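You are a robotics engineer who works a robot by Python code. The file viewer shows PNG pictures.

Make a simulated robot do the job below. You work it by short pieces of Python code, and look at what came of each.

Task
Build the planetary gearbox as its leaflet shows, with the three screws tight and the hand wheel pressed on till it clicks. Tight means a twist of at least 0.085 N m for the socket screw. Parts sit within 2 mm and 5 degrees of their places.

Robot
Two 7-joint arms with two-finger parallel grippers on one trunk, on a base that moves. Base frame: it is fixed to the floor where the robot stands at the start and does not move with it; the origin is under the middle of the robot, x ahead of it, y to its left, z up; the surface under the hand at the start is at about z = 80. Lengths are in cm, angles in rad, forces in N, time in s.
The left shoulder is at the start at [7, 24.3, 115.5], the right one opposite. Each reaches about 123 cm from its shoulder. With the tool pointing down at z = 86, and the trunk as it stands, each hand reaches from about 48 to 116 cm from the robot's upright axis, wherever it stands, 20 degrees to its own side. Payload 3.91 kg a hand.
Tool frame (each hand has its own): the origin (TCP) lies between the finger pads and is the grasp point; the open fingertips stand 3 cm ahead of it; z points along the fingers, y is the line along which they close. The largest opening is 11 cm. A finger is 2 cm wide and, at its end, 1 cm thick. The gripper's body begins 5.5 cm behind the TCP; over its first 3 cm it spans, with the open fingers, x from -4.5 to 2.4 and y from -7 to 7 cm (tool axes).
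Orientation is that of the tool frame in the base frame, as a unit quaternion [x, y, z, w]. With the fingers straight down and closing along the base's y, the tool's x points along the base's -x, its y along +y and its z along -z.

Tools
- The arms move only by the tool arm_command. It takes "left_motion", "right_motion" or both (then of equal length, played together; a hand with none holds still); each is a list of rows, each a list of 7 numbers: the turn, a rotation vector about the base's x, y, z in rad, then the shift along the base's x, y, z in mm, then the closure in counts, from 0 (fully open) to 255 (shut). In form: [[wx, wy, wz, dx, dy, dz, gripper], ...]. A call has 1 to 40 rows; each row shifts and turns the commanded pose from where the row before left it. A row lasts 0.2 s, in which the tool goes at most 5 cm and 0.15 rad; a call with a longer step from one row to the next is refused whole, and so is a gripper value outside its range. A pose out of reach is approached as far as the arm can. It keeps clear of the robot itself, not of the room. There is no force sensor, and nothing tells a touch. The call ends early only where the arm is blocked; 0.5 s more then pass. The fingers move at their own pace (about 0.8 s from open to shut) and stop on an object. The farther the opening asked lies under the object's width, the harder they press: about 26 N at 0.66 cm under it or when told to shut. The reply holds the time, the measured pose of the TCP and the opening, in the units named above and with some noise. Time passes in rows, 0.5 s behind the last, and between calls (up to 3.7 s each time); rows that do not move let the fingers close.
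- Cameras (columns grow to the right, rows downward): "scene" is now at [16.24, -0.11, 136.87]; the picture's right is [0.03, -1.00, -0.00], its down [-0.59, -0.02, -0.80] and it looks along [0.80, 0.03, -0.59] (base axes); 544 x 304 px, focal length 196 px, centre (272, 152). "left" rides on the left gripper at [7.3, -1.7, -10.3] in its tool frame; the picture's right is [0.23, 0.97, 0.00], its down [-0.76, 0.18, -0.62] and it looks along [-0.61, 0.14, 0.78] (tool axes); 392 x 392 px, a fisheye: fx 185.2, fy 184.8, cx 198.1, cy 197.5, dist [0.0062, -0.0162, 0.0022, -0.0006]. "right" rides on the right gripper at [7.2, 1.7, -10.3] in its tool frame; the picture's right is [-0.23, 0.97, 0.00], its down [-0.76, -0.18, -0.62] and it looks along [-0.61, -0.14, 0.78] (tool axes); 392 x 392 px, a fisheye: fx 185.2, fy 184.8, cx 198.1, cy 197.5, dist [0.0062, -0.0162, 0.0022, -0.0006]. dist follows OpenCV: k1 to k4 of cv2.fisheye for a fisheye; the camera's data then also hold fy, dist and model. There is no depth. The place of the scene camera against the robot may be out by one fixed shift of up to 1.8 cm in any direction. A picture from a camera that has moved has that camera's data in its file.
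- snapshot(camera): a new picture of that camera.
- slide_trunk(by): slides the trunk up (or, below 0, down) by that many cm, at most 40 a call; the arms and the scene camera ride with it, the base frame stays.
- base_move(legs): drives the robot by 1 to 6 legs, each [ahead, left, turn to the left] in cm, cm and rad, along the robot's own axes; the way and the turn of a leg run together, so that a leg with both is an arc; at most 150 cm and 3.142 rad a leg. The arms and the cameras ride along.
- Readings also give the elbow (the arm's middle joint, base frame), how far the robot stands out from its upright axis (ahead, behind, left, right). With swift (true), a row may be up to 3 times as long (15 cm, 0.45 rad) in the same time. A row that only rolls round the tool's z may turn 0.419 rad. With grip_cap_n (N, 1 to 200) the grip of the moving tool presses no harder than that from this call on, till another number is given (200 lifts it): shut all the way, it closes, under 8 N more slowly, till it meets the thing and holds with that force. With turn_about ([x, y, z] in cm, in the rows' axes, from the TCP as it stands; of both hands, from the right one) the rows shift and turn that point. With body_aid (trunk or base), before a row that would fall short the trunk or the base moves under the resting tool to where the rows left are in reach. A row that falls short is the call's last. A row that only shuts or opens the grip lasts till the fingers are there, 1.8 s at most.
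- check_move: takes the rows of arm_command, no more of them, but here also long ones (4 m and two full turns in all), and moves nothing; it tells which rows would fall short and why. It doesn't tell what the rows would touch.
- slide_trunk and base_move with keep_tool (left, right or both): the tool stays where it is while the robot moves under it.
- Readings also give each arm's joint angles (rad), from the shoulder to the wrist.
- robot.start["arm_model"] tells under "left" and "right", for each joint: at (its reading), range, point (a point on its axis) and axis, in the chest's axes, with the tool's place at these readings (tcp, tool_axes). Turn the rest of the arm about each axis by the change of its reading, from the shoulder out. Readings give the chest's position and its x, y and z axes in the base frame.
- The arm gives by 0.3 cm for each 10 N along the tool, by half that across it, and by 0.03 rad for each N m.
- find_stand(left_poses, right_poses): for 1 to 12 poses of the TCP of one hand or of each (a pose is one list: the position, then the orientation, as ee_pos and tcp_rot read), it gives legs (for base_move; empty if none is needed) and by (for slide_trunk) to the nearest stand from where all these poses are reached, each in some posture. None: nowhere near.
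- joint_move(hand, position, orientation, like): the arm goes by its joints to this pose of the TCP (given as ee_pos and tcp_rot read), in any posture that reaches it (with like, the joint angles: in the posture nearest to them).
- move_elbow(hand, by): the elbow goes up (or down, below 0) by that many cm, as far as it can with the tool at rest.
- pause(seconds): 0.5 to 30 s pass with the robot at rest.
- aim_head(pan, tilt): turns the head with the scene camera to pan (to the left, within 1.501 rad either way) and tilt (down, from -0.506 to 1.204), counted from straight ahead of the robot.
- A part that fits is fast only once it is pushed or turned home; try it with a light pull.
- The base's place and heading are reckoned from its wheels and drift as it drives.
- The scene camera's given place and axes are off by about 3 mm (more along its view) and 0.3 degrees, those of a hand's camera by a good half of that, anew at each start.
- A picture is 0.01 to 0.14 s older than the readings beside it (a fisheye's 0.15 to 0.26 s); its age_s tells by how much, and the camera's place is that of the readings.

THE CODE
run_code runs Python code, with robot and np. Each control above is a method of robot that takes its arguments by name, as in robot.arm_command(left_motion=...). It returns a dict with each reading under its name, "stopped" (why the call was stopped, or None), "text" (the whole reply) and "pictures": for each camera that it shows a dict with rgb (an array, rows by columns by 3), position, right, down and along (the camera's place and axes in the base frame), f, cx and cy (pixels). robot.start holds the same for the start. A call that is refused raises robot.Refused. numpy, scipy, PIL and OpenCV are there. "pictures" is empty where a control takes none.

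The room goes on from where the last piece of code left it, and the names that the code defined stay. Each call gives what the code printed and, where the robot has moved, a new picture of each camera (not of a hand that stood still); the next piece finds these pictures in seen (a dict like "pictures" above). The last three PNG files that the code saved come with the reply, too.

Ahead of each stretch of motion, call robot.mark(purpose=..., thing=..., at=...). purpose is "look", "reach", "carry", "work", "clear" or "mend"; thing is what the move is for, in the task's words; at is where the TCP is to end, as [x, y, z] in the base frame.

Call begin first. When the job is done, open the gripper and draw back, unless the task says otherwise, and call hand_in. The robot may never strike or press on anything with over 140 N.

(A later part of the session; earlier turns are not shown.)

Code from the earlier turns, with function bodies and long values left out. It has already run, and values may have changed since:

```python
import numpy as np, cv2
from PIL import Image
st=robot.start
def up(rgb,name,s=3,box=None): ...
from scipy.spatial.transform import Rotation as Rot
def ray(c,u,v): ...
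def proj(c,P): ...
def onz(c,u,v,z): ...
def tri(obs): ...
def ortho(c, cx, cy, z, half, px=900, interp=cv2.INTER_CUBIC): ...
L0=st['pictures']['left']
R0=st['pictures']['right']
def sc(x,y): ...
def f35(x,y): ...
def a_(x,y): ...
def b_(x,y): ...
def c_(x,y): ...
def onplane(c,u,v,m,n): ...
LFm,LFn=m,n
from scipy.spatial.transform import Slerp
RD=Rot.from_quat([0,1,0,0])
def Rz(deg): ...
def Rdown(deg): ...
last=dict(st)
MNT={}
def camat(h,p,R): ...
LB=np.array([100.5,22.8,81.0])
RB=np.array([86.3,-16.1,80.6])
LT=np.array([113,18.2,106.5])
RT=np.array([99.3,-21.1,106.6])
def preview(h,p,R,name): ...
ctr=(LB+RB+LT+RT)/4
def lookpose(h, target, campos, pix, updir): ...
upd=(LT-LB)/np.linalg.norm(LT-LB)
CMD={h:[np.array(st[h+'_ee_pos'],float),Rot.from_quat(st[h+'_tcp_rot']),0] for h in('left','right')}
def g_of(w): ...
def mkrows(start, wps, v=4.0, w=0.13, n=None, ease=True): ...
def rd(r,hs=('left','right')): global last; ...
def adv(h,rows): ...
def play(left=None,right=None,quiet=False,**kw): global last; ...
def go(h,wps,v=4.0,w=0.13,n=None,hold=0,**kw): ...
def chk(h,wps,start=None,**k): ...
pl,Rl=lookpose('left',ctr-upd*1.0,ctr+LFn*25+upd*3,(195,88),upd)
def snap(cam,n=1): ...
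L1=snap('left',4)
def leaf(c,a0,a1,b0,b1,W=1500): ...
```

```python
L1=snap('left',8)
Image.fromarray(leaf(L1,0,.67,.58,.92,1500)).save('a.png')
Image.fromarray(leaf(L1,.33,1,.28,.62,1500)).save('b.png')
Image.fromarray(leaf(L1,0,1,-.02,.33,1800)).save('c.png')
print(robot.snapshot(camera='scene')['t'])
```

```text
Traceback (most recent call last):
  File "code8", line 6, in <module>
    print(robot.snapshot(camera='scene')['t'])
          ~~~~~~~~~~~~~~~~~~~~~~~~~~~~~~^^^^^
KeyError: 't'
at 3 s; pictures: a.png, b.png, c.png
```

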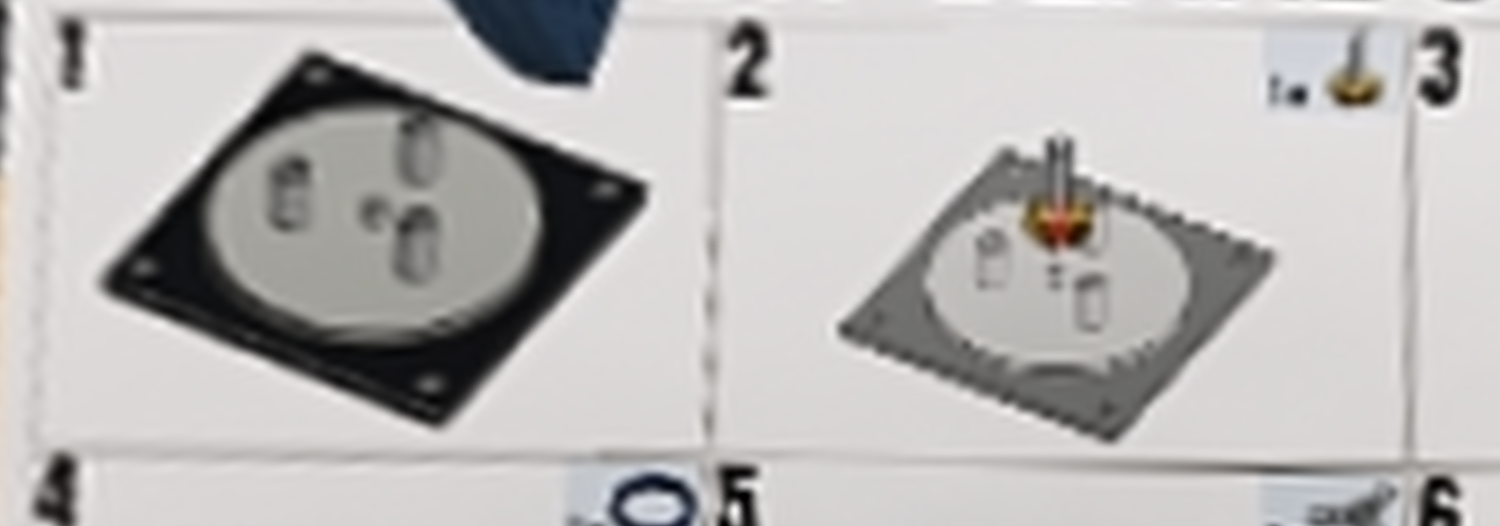

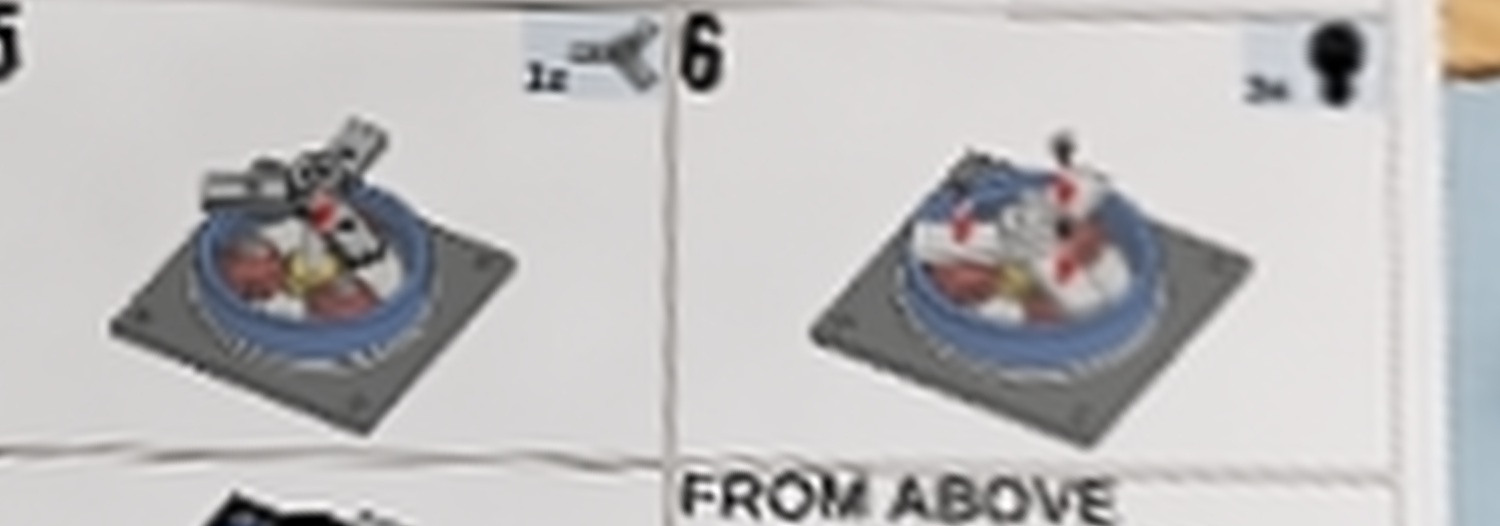

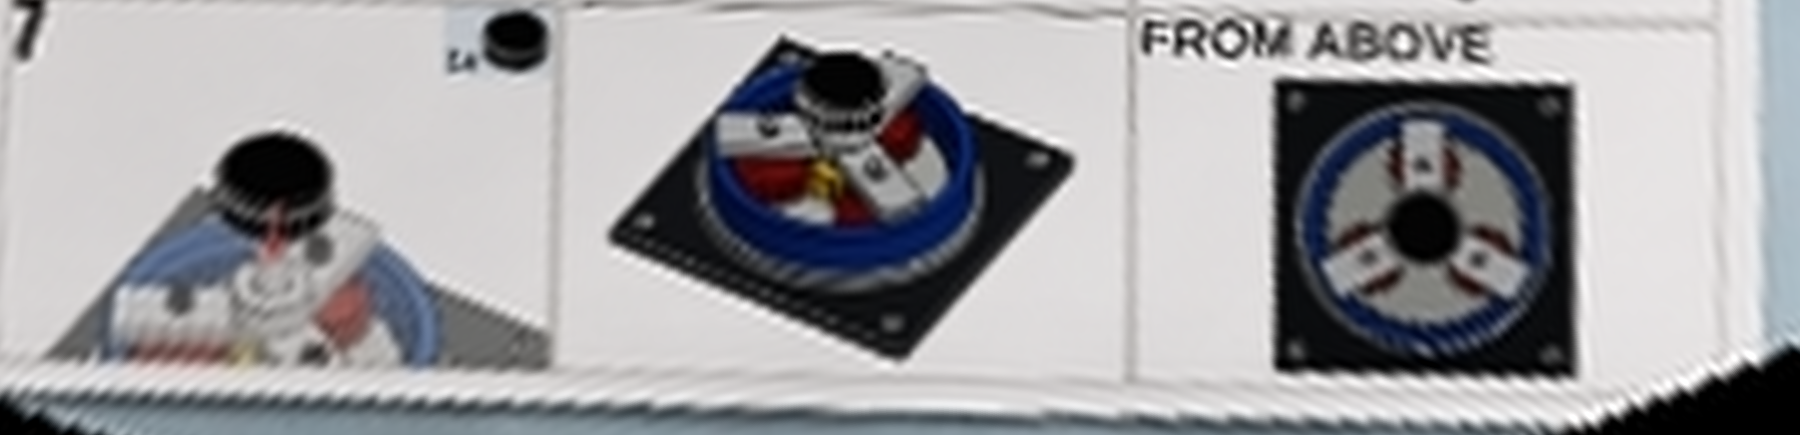

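```python
r=robot.snapshot(camera='left');print(r.keys(),r['text'])
for cam in ('left','right','scene'):
    cs=[robot.snapshot(camera=cam)['pictures'][cam] for _ in range(5)]
    print(cam);print(np.array([np.r_[c['position'],c['along']*100] for c in cs]))
    print(np.std([np.asarray(c['rgb'],float) for c in cs],0).mean())
S1=snap('scene',8);R1=snap('right',8)
up(S1['rgb'],'a.png',12,(325,125,415,230))
up(R1['rgb'],'b.png',10,(250,105,392,205))
up(L0['rgb'],'c.png',8,(20,20,210,190))
```

```text
dict_keys(['stopped', 'text', 'taken', 'pictures']) taken
left
[[ 80.1    7.89 107.95  94.5  -32.24  -5.51]
 [ 80.1    7.89 107.95  94.5  -32.24  -5.51]
 [ 80.1    7.89 107.95  94.5  -32.24  -5.51]
 [ 80.1    7.89 107.95  94.5  -32.24  -5.51]
 [ 80.1    7.89 107.95  94.5  -32.24  -5.51]]
1.763643725336034
right
[[ 44.15 -53.64 118.41  60.44 -14.13 -78.4 ]
 [ 44.15 -53.64 118.41  60.44 -14.13 -78.4 ]
 [ 44.15 -53.64 118.41  60.44 -14.13 -78.4 ]
 [ 44.15 -53.64 118.41  60.44 -14.13 -78.4 ]
 [ 44.15 -53.64 118.41  60.44 -14.13 -78.4 ]]
4.09820156745014
scene
[[ 16.26  -0.03 137.22  80.4    2.84 -59.4 ]
 [ 16.26  -0.03 137.22  80.4    2.84 -59.4 ]
 [ 16.26  -0.03 137.22  80.4    2.84 -59.4 ]
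 [ 16.26  -0.03 137.22  80.4    2.84 -59.4 ]
 [ 16.26  -0.03 137.22  80.4    2.84 -59.4 ]]
0.6395255172781
at 3 s; pictures: a.png, b.png, c.png
```

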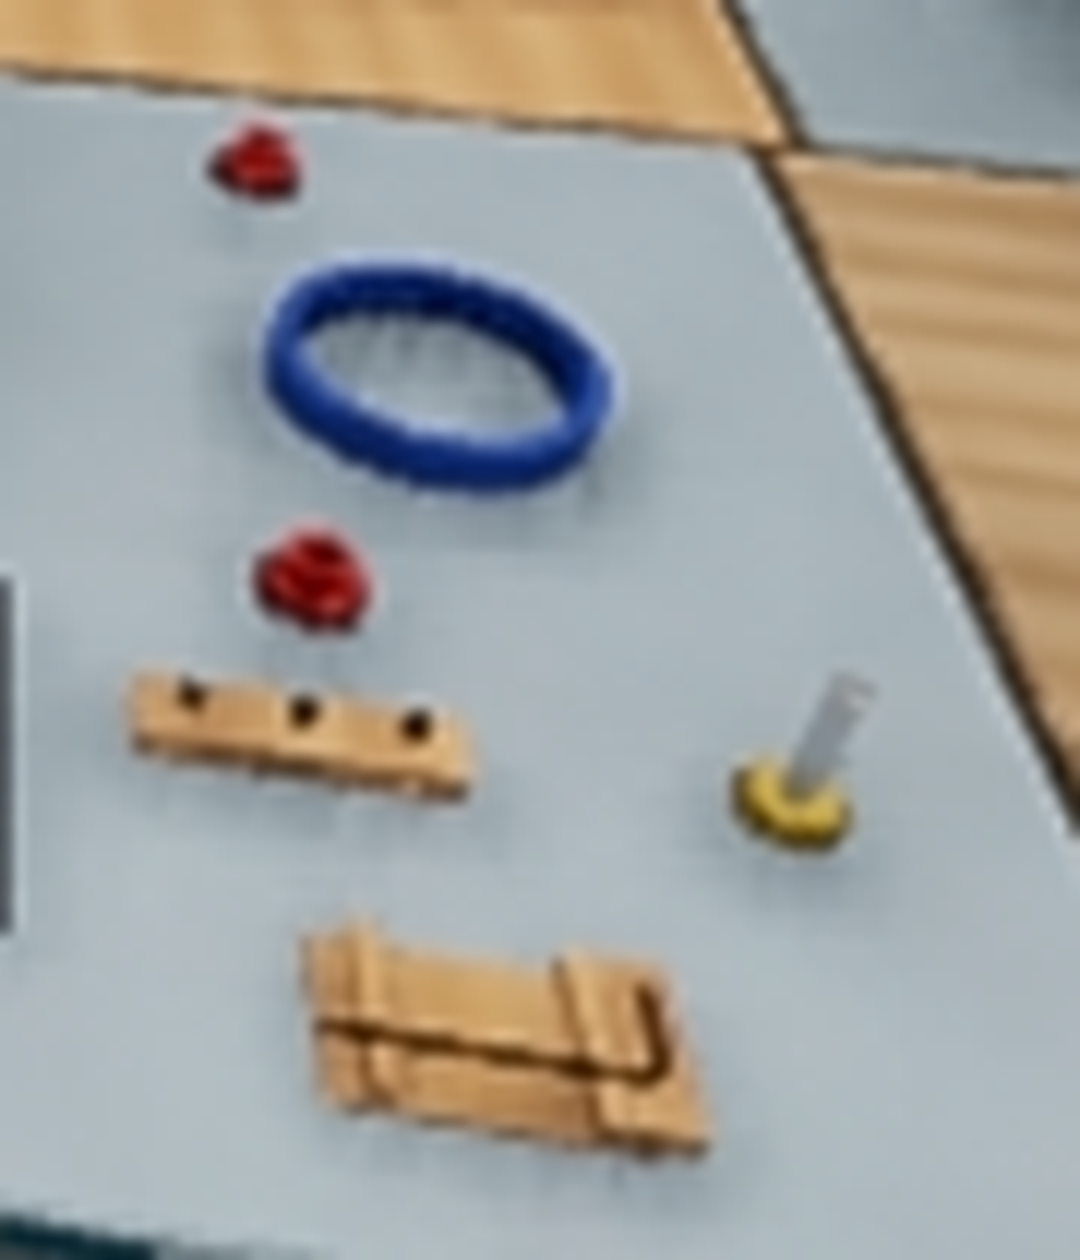

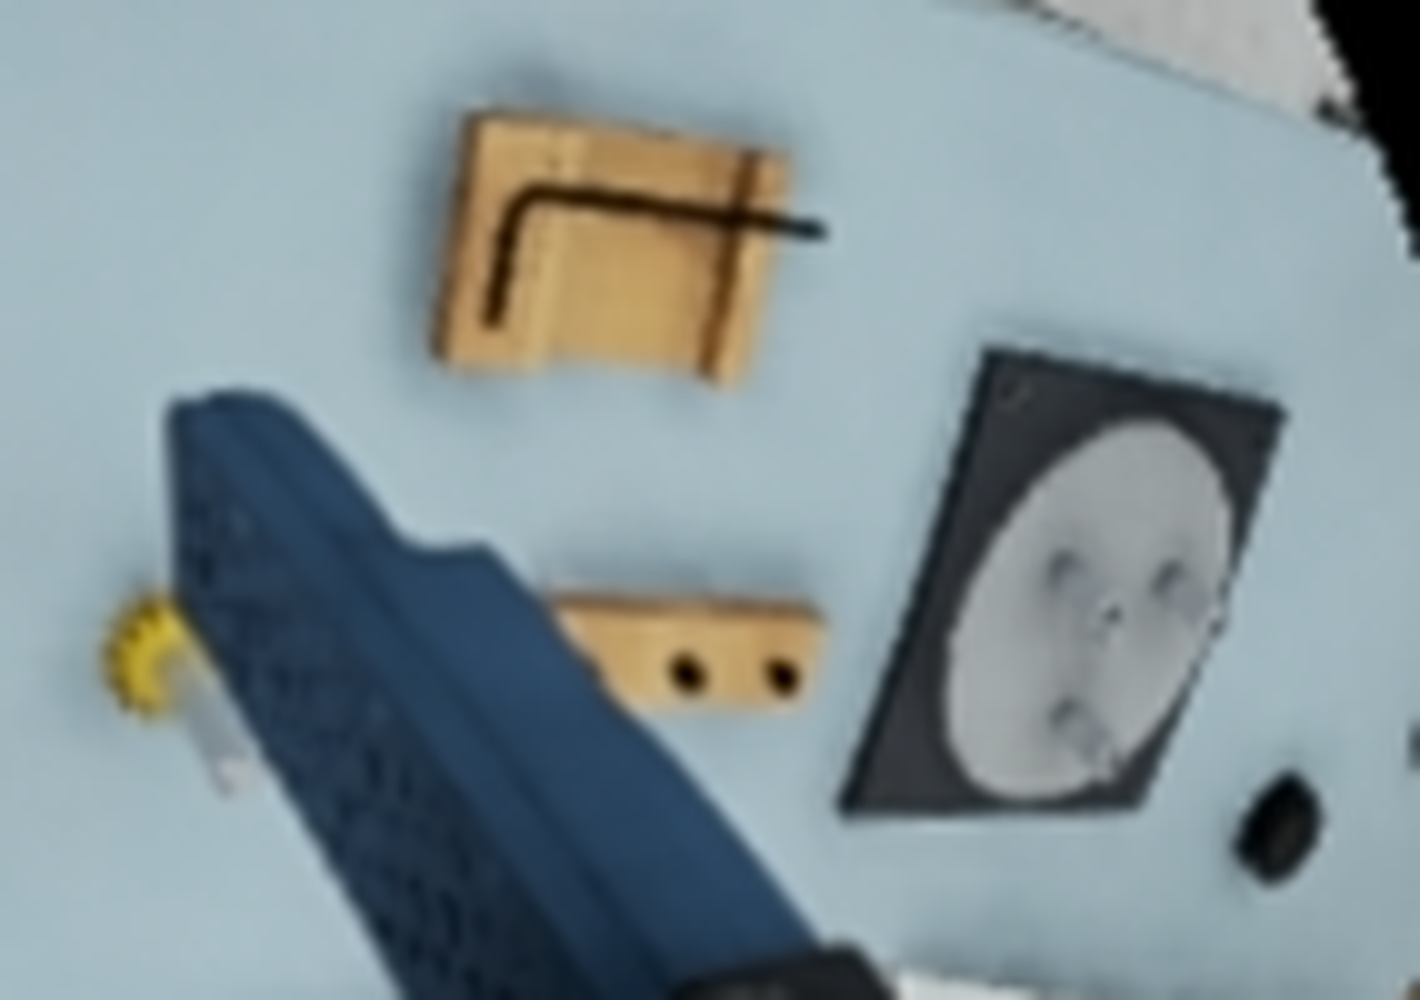

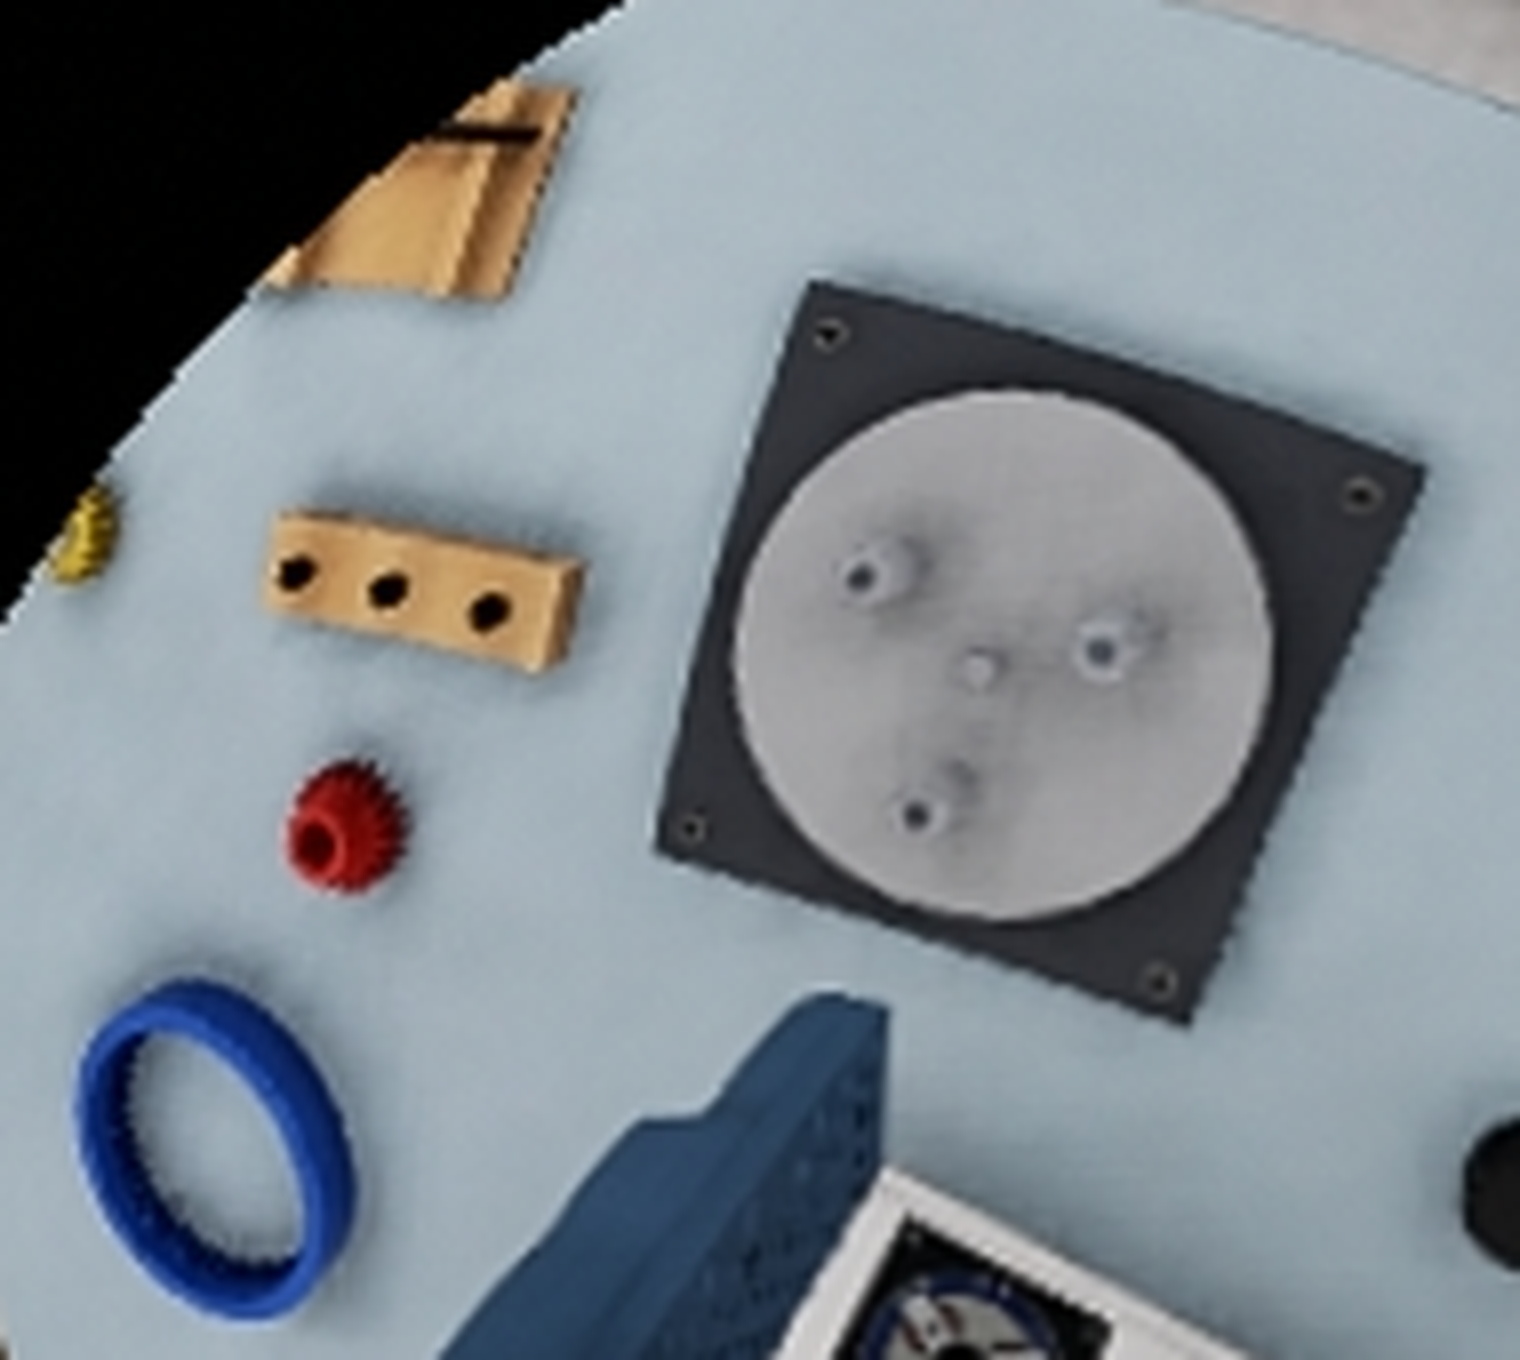

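```python
def a_(x,y): return (325+x/12-.5,125+y/12-.5)
def b_(x,y): return (250+x/10-.5,105+y/10-.5)
def c_(x,y): return (20+x/8-.5,20+y/8-.5)
T={'suntop':[(S1,*a_(853,688)),(R1,*b_(235,778))],'sungeartop':[(S1,*a_(800,790)),(R1,*b_(168,668))],
'screw1':[(S1,*a_(192,692)),(R1,*b_(785,678)),(L0,*c_(488,612))],'screw2':[(S1,*a_(305,710)),(R1,*b_(687,675)),(L0,*c_(387,592))],'screw3':[(S1,*a_(416,724)),(L0,*c_(294,574))],
'keytip':[(S1,*a_(316,1025)),(R1,*b_(826,232)),(L0,*c_(540,135))],'keyshort':[(S1,*a_(648,985)),(R1,*b_(492,327))],
'pinF':[(R1,*b_(1105,765)),(L0,*c_(916,814))],'pinL':[(R1,*b_(1208,620)),(L0,*c_(1101,651))],'pinC':[(R1,*b_(1112,615)),(L0,*c_(980,668))],
'red2top':[(S1,*a_(322,550)),(L0,*c_(316,843))]}
for k,o in T.items(): print(k,tri(o), tri(o[1:])[0] if len(o)>2 else '')
for q in [(916,814),(1101,651),(861,578)]: print(onz(L0,*c_(*q),84))
print(onz(L0,*f35(1040,390),82.8), onz(L0,*f35(985,608),81.5),onz(L0,*f35(744,592),81.5))
```

```text
suntop (array([ 68.103, -42.636,  86.688]), [array([-0.11, -0.37]), array([-0.21, -0.57])]) 
sungeartop (array([ 68.125, -42.723,  82.096]), [array([-0.04, -0.13]), array([-0.07, -0.18])]) 
screw1 (array([ 71.966, -24.388,  82.031]), [array([-1.38, -0.26]), array([-0.82,  0.48]), array([-1.25, -1.41])]) [ 72.136 -24.029  81.92 ]
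screw2 (array([ 71.36 , -27.863,  81.948]), [array([-1.47, -0.3 ]), array([-0.95,  0.56]), array([-1.12, -1.5 ])]) [ 71.544 -27.494  81.839]
screw3 (array([ 71.273, -31.983,  81.15 ]), [array([-0.48,  0.37]), array([-0.94,  0.43])]) 
keytip (array([ 59.164, -24.75 ,  81.762]), [array([-1.69, -0.51]), array([-1.17,  0.19]), array([-1.25, -1.38])]) [ 59.345 -24.35   81.677]
keyshort (array([ 60.205, -34.698,  82.583]), [array([-0.19, -0.47]), array([-0.3 , -0.65])]) 
pinF (array([ 75.972, -11.083,  83.897]), [array([-0.06,  0.31]), array([ 0.25, -0.41])]) 
pinL (array([71.553, -7.378, 83.654]), [array([-0.17,  0.61]), array([ 0.6 , -0.91])]) 
pinC (array([ 72.408, -10.349,  81.879]), [array([-0.38,  1.55]), array([ 1.37, -2.23])]) 
red2top (array([ 79.321, -31.174,  81.457]), [array([-0.53,  0.44]), array([-1.07,  0.57])]) 
[ 76.029 -11.094  84.   ]
[71.671 -7.393 84.   ]
[ 70.67 -13.    84.  ]
[66.421 17.965 82.8  ] [81.085 21.687 81.5  ] [84.072  5.739 81.5  ]
at 3 s; pictures: none, as the robot has not moved
```

```python
wl=[([82,9,103],Rot.from_rotvec([0,-.3,0])*Rdown(15),g_of(8)),([66.3,17.8,93],Rdown(107),g_of(5))]
wr=[([68.1,-42.7,93],Rdown(0),g_of(5))]
chk('left',wl);chk('right',wr)
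rl=mkrows(CMD['left'],wl,v=4,w=.14);rr=mkrows(CMD['right'],wr,n=len(rl));print(len(rl))
robot.mark(purpose='reach',thing='sun gear',at=[68.1,-42.7,93])
r=play(left=rl,right=rr)
VIEWS={}
def tcp_of(h,c):
    A=np.array([c['right'],c['down'],c['along']]);B=np.array([MNT[h][k] for k in('right','down','along')])
    R=Rot.align_vectors(A,B)[0];return np.array(c['position'])-R.apply(MNT[h]['position']),R
LOG={'left':[],'right':[]}
def look(h,name,n=6):
    c=snap(h,n);c['hand']=h;c['ee']=np.array(last[h+'_ee_pos']);c['eq']=np.array(last[h+'_tcp_rot']);c['open']=last[h+'_opening'];c['cmd']=list(CMD[h]);VIEWS[name]=c;LOG[h].append(c);return c
R2=look('right','R2');L2=look('left','L2')
up(R2['rgb'],'a.png',3.5);up(L2['rgb'],'b.png',3.5)
```

```text
every row is in reach
every row is in reach
20
left pos [66.24 17.93 92.93] err [-0.06  0.13 -0.07] roterr [ 0.006 -0.002  0.003] open 4.99 q [ 1.229  0.841 -1.225  2.091 -1.738  1.758 -0.077]
right pos [ 67.69 -42.65  93.03] err [-0.41  0.05  0.03] roterr [-0.004  0.004  0.   ] open 5.0 q [-0.735  2.192  0.408  1.997 -1.297  1.021 -2.44 ]
t 8.5 stopped None
at 8 s; pictures: scene, right, left, a.png, b.png
```

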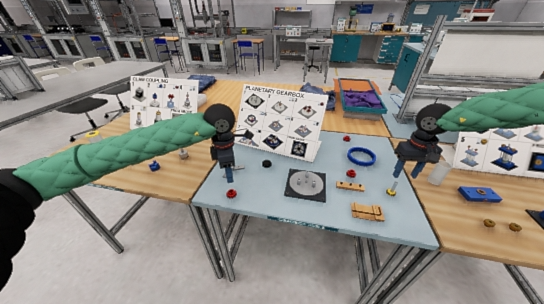

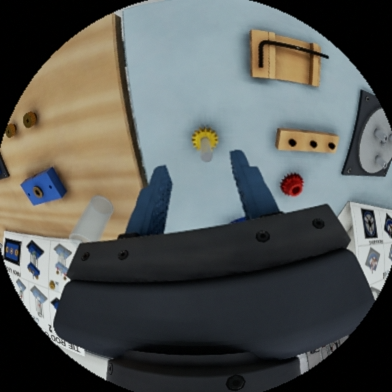

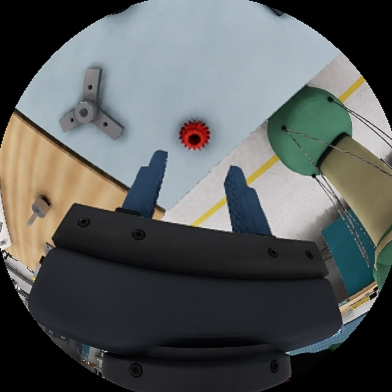

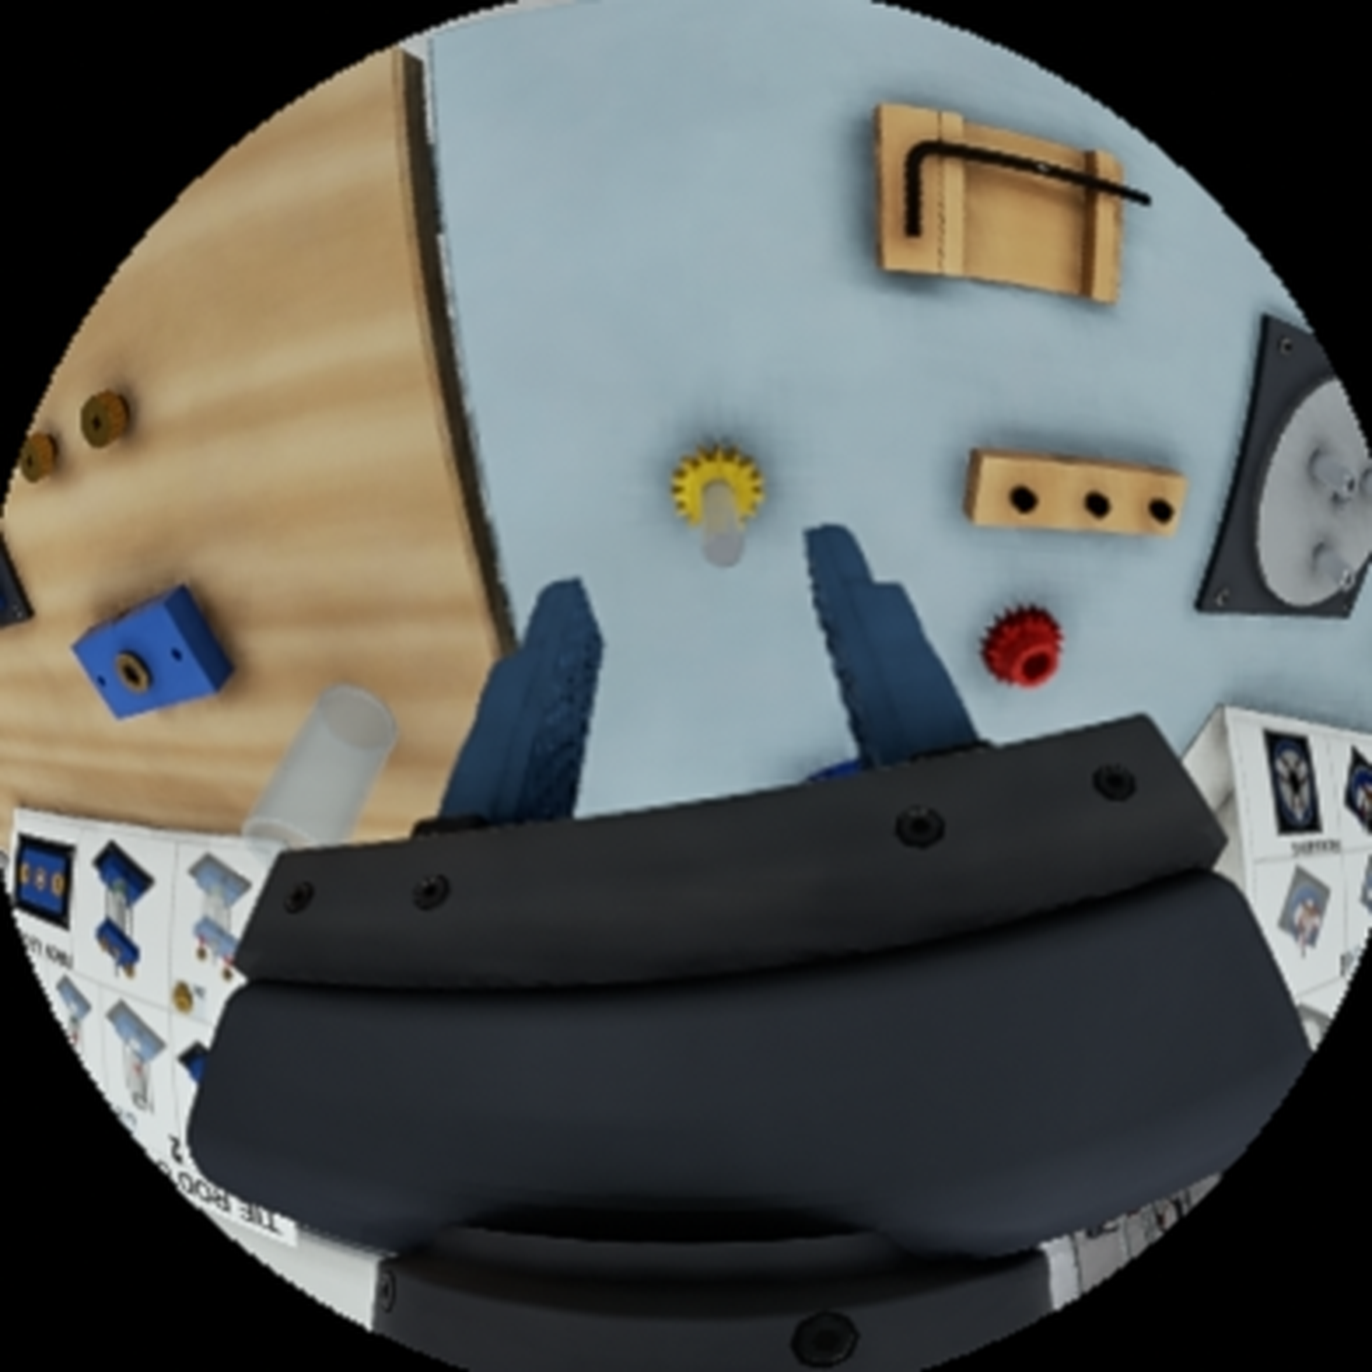

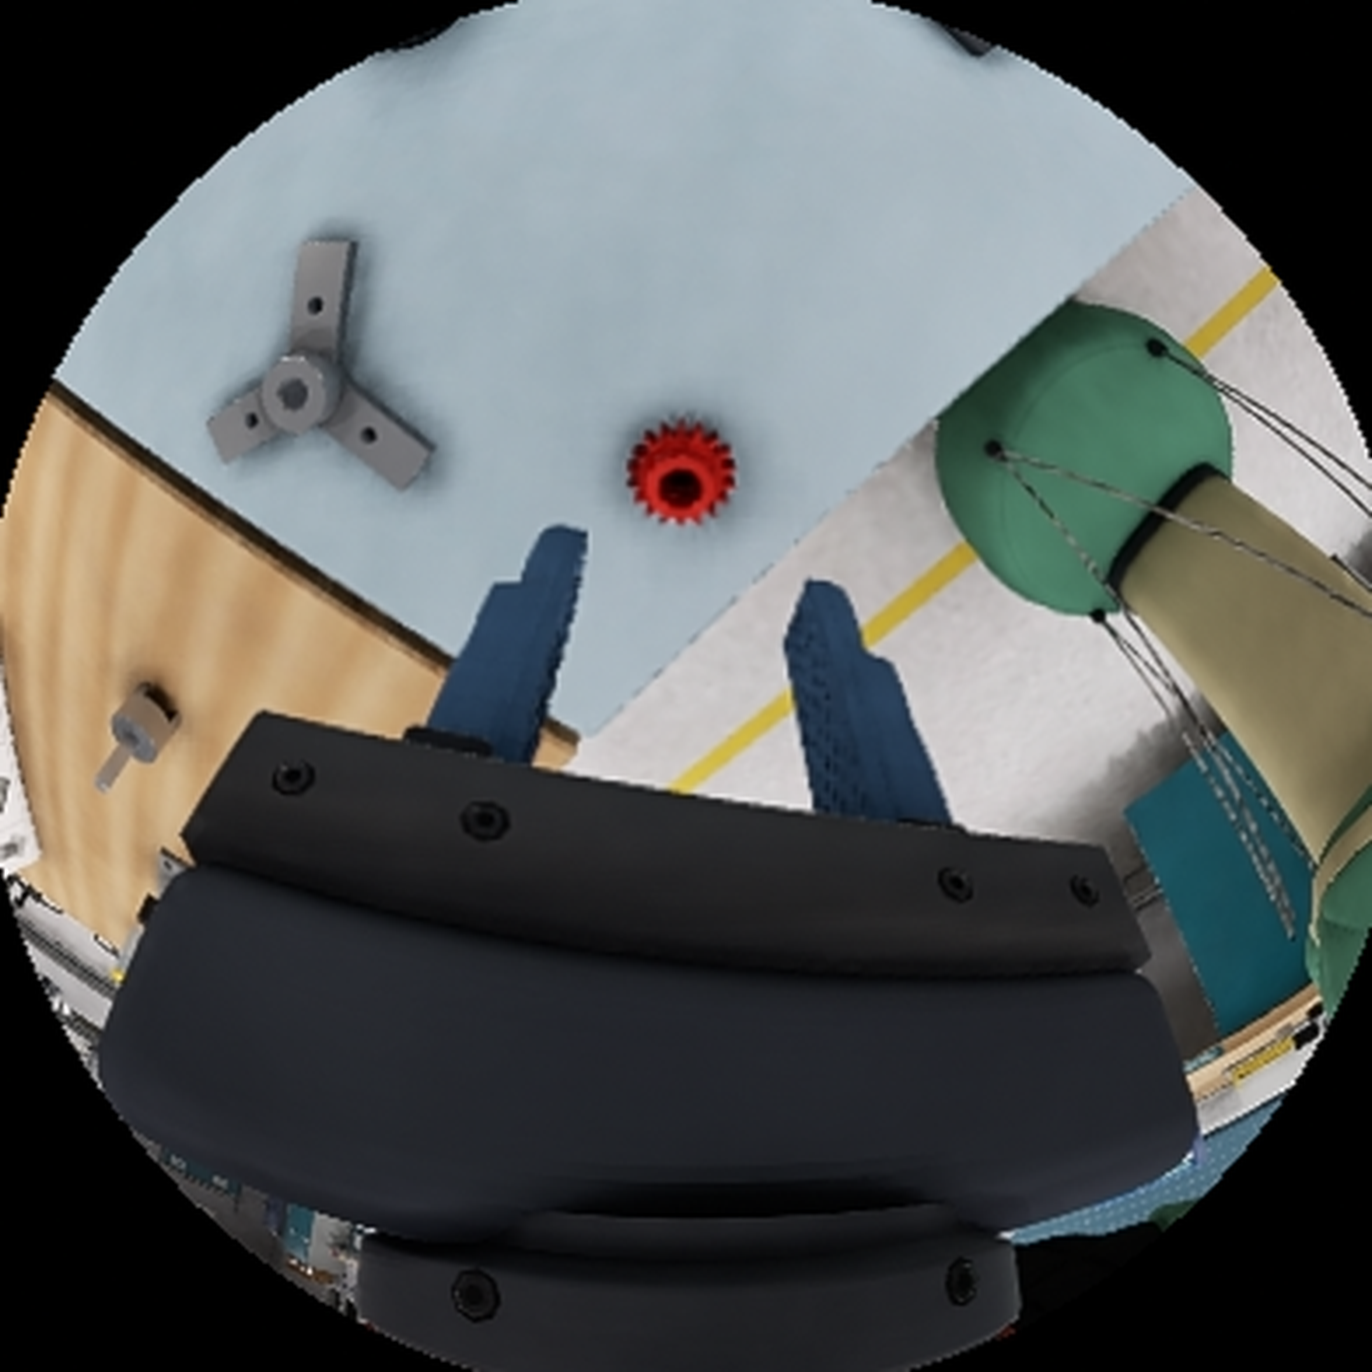

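```python
print(last['text'])
for h,c in(('right',R2),('left',L2),('left',L1)):
    p,R=tcp_of(h,c);print(h,p,(R*CMD[h][1].inv()).as_rotvec(), c['position'])
for h in('left','right'): print(last['pictures'].get(h,{}).get('position'), seen[h]['position'])
Image.fromarray(ortho(R2,68.2,-42.7,81,4,800)).save('a.png')
Image.fromarray(ortho(L2,66.3,17.8,81,4,800)).save('b.png')
Image.fromarray(ortho(L2,81,21,80.6,7,900)).save('c.png')
```

```text
t: 8.5
left_ee_pos: [66.24, 17.93, 92.93]
left_tcp_rot: [0.805, -0.594, -0.001, -0.003]
left_opening: 4.99
left_joint angles: [1.229, 0.841, -1.225, 2.091, -1.738, 1.758, -0.077]
left_elbow: [43.73, 62.15, 104.12]
right_ee_pos: [67.69, -42.65, 93.03]
right_tcp_rot: [0.0, 1.0, -0.002, -0.002]
right_opening: 5.0
right_joint angles: [-0.735, 2.192, 0.408, 1.997, -1.297, 1.021, -2.44]
right_elbow: [31.22, -67.34, 137.66]
left joints allow a turn about the tool's z of: [2.793, -3.142]
right joints allow a turn about the tool's z of: [5.585, -0.524]
trunk travel left (down, up): [-60.0, 34.0]
robot x, y, heading: [-0.34, -0.21, 0.003]
stands out: [74.8, 27.0, 71.1, 77.6]
chest position: [1.06, -0.1, 115.77]
chest axes: [[1.0, 0.0, -0.0086], [0.0, 1.0, 0.0011], [0.0086, -0.0011, 1.0]]
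head pan, tilt: [0.033, 0.628]
right [ 68.011 -42.484  93.216] [-0.     0.    -0.001] [ 60.58 -40.79 103.4 ]
left [66.283 17.575 92.955] [ 0.004 -0.     0.002] [ 70.08  11.22 103.21]
left [ 92.04    3.943 106.601] [ 0.843 -0.668 -2.254] [ 80.1    7.89 107.95]
None [ 70.08  11.22 103.21]
None [ 60.58 -40.79 103.4 ]
at 8 s; pictures: a.png, b.png, c.png
```

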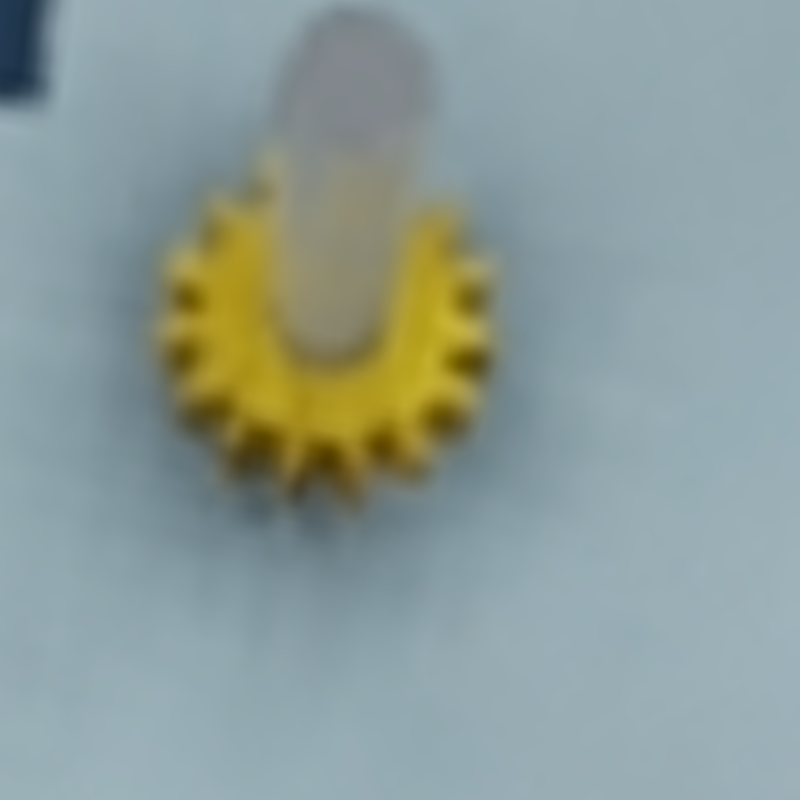

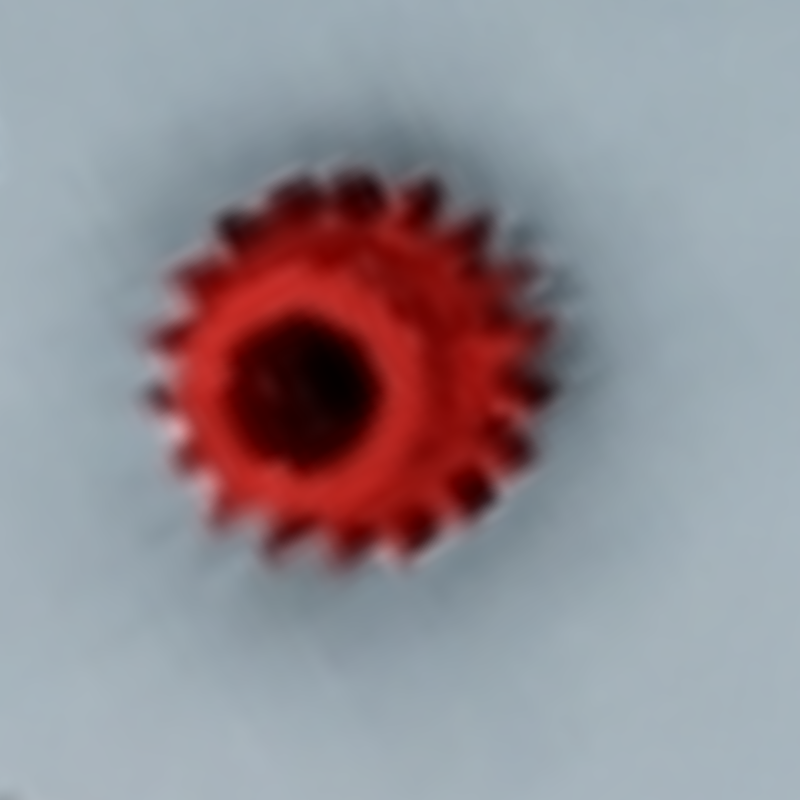

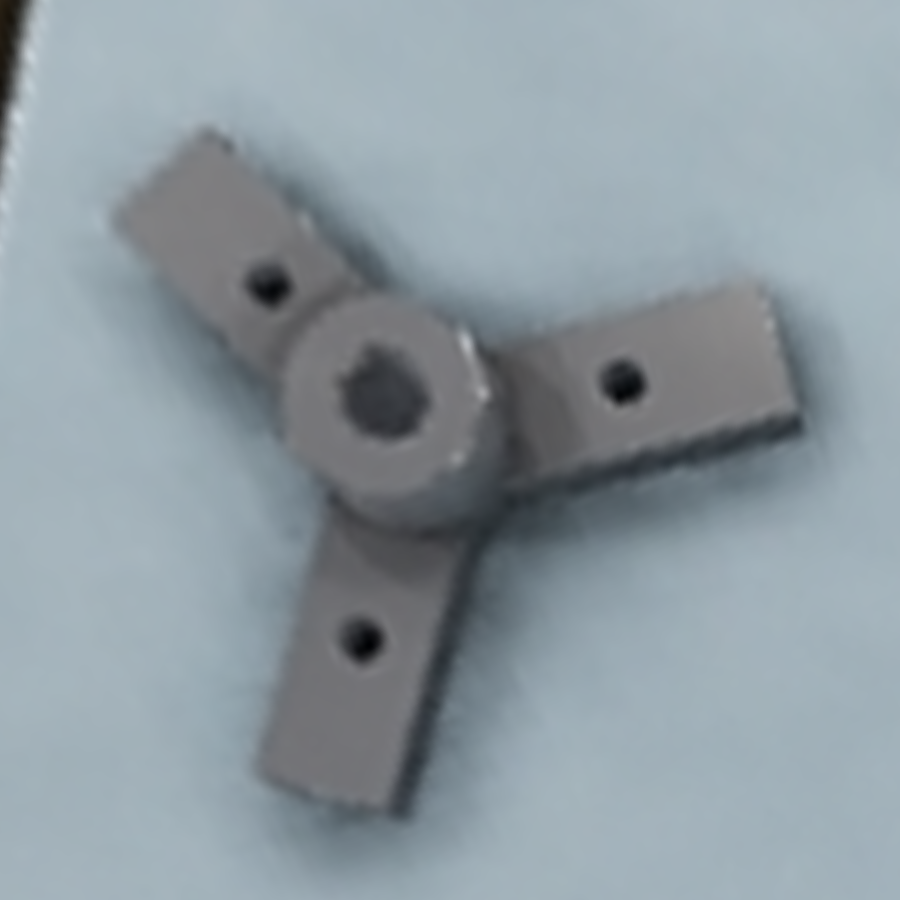

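```python
from scipy.optimize import least_squares, minimize
from scipy.ndimage import gaussian_filter, map_coordinates
def setmnt(yaw=13.2,pit=38.55,rad=7.447,zz=-10.3):
    for h,s in(('left',-1),('right',1)):
        a=np.radians(yaw)*s;e=np.array([np.cos(a),np.sin(a),0]);z=np.array([0,0,1.]);p=np.radians(pit)
        MNT[h]={'position':e*rad+z*zz,'along':-e*np.sin(p)+z*np.cos(p),'down':-e*np.cos(p)-z*np.sin(p),'right':np.array([-np.sin(a),np.cos(a),0])}
setmnt();print(MNT)
for nm,c,h in(('L0',L0,'left'),('R0',R0,'right'),('R1',R1,'right'),('L1',L1,'left')): c['hand']=h;VIEWS[nm]=c
CAL={'left':np.zeros(6),'right':np.zeros(6)}
def cc(c,cal=None):
    h=c['hand'];cal=CAL[h] if cal is None else cal
    if 'tp' not in c: c['tp']=tcp_of(h,c)
    p,R=c['tp'];d=dict(c);dR=Rot.from_rotvec(cal[3:6])
    for k in('right','down','along'): d[k]=R.apply(dR.apply(MNT[h][k]))
    d['position']=p+R.apply(MNT[h]['position']+cal[:3]);return d
for nm,c in VIEWS.items():
    p,R=cc(c)['tp'];print(nm,p,(R*RD.inv()).as_rotvec())
def gearpoly(N,ph,m=0.2,internal=False,thin=0.02):
    rp=N*m/2;pts=[];t=np.tan(np.radians(20))
    for k in range(N):
        a=np.radians(ph)+2*np.pi*k/N
        if not internal:
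            prof=[(rp-1.25*m,np.pi*m/4+0.55*m*t-thin),(rp,np.pi*m/4-thin),(rp+m,np.pi*m/4-1.22*m*t-thin)]
        else: prof=[(rp+1.25*m,np.pi*m/4+1.25*m*t-thin),(rp,np.pi*m/4-thin),(rp-m,np.pi*m/4-m*t-thin)]
        for r,w in prof: pts.append([r*np.cos(a-w/r),r*np.sin(a-w/r)])
        for r,w in prof[::-1]: pts.append([r*np.cos(a+w/r),r*np.sin(a+w/r)])
    return np.array(pts)
def circ(r,n=48): a=np.linspace(0,2*np.pi,n,endpoint=False);return np.stack([r*np.cos(a),r*np.sin(a)],1)
def P3(xy,z,o=(0,0,0),R=None):
    P=np.c_[xy,np.full(len(xy),z)]
    if R is not None: P=R.apply(P)
    return P+np.asarray(o)
SS=8
def prism(img,c,box,xy,z0,z1,o,val,top=None,R=None):
    A=(proj(c,P3(xy,z0,o,R))-box[:2]+.5)*SS-.5;B=(proj(c,P3(xy,z1,o,R))-box[:2]+.5)*SS-.5
    A=np.round(A*16).astype(np.int32);B=np.round(B*16).astype(np.int32);n=len(xy)
    cv2.fillPoly(img,[A],val,shift=4)
    for i in range(n): cv2.fillConvexPoly(img,np.array([A[i],A[(i+1)%n],B[(i+1)%n],B[i]]),val,shift=4)
    cv2.fillPoly(img,[B],val if top is None else top,shift=4)
def boxat(c,P,r):
    u=np.round(proj(c,P)).astype(int);return np.array([max(u[0]-r,0),max(u[1]-r,0),min(u[0]+r,392),min(u[1]+r,392)])
def crop(c,b): return np.asarray(c['rgb'],float)[b[1]:b[3],b[0]:b[2]]
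def overlay(c,curves,b,s=14,name=None,gain=1.0,gamma=1.0):
    im=np.clip(255*(np.clip(cv2.resize(crop(c,b).astype(np.float32),None,fx=s,fy=s,interpolation=cv2.INTER_CUBIC),0,255)/255)**gamma*gain,0,255).astype(np.uint8)
    cols=[(0,255,0),(255,0,255),(0,255,255),(255,255,255),(255,128,0)]
    for i,P in enumerate(curves):
        uv=(proj(c,np.atleast_2d(P))-b[:2]+.5)*s-.5
        if len(uv)==1: cv2.drawMarker(im,tuple(np.round(uv[0]).astype(int).tolist()),cols[i%5],cv2.MARKER_CROSS,12,1)
        else: cv2.polylines(im,[np.round(uv*16).astype(np.int32)],True,cols[i%5],1,cv2.LINE_AA,4)
    if name: Image.fromarray(im).save(name)
    return im
def hs(ims,name):
    H=max(i.shape[0] for i in ims);Image.fromarray(np.hstack([np.pad(i,((0,H-i.shape[0]),(0,4),(0,0))) for i in ims])).save(name)
ims=[]
for c in (R1,R2):
    d=cc(c);b=boxat(d,[68.8,-42,83],24);print(b);ims.append(overlay(d,[],b,16))
hs(ims,'a.png')
ims=[]
for c in (L0,L2):
    d=cc(c);b=boxat(d,[66.5,18,81.5],24);print(b);ims.append(overlay(d,[],b,16))
hs(ims,'b.png')
d=cc(R2);b=boxat(d,[72,-27.5,81.5],38);print(b);overlay(d,[],b,16,'c.png',gamma=.6);
```

```text
{'left': {'position': array([  7.25 ,  -1.701, -10.3  ]), 'along': array([-0.607,  0.142,  0.782]), 'down': array([-0.761,  0.179, -0.623]), 'right': array([0.228, 0.974, 0.   ])}, 'right': {'position': array([  7.25 ,   1.701, -10.3  ]), 'along': array([-0.607, -0.142,  0.782]), 'down': array([-0.761, -0.179, -0.623]), 'right': array([-0.228,  0.974,  0.   ])}}
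R2 [ 67.815 -42.519  93.094] [-0.003  0.001 -0.   ]
L2 [66.334 17.707 92.942] [ 0.003 -0.006  1.869]
L0 [ 72.881   0.002 105.836] [ 0.001  0.001 -0.   ]
R0 [ 51.404 -55.335 108.087] [ 0.002  0.001 -0.001]
R1 [ 51.37  -55.326 108.086] [ 0.003  0.003 -0.002]
L1 [ 92.069   3.815 106.656] [-0.029 -0.853 -0.532]
[246 151 294 199]
[181 121 229 169]
[270  86 318 134]
[172 111 220 159]
[271 108 347 184]
at 8 s; pictures: a.png, b.png, c.png
```

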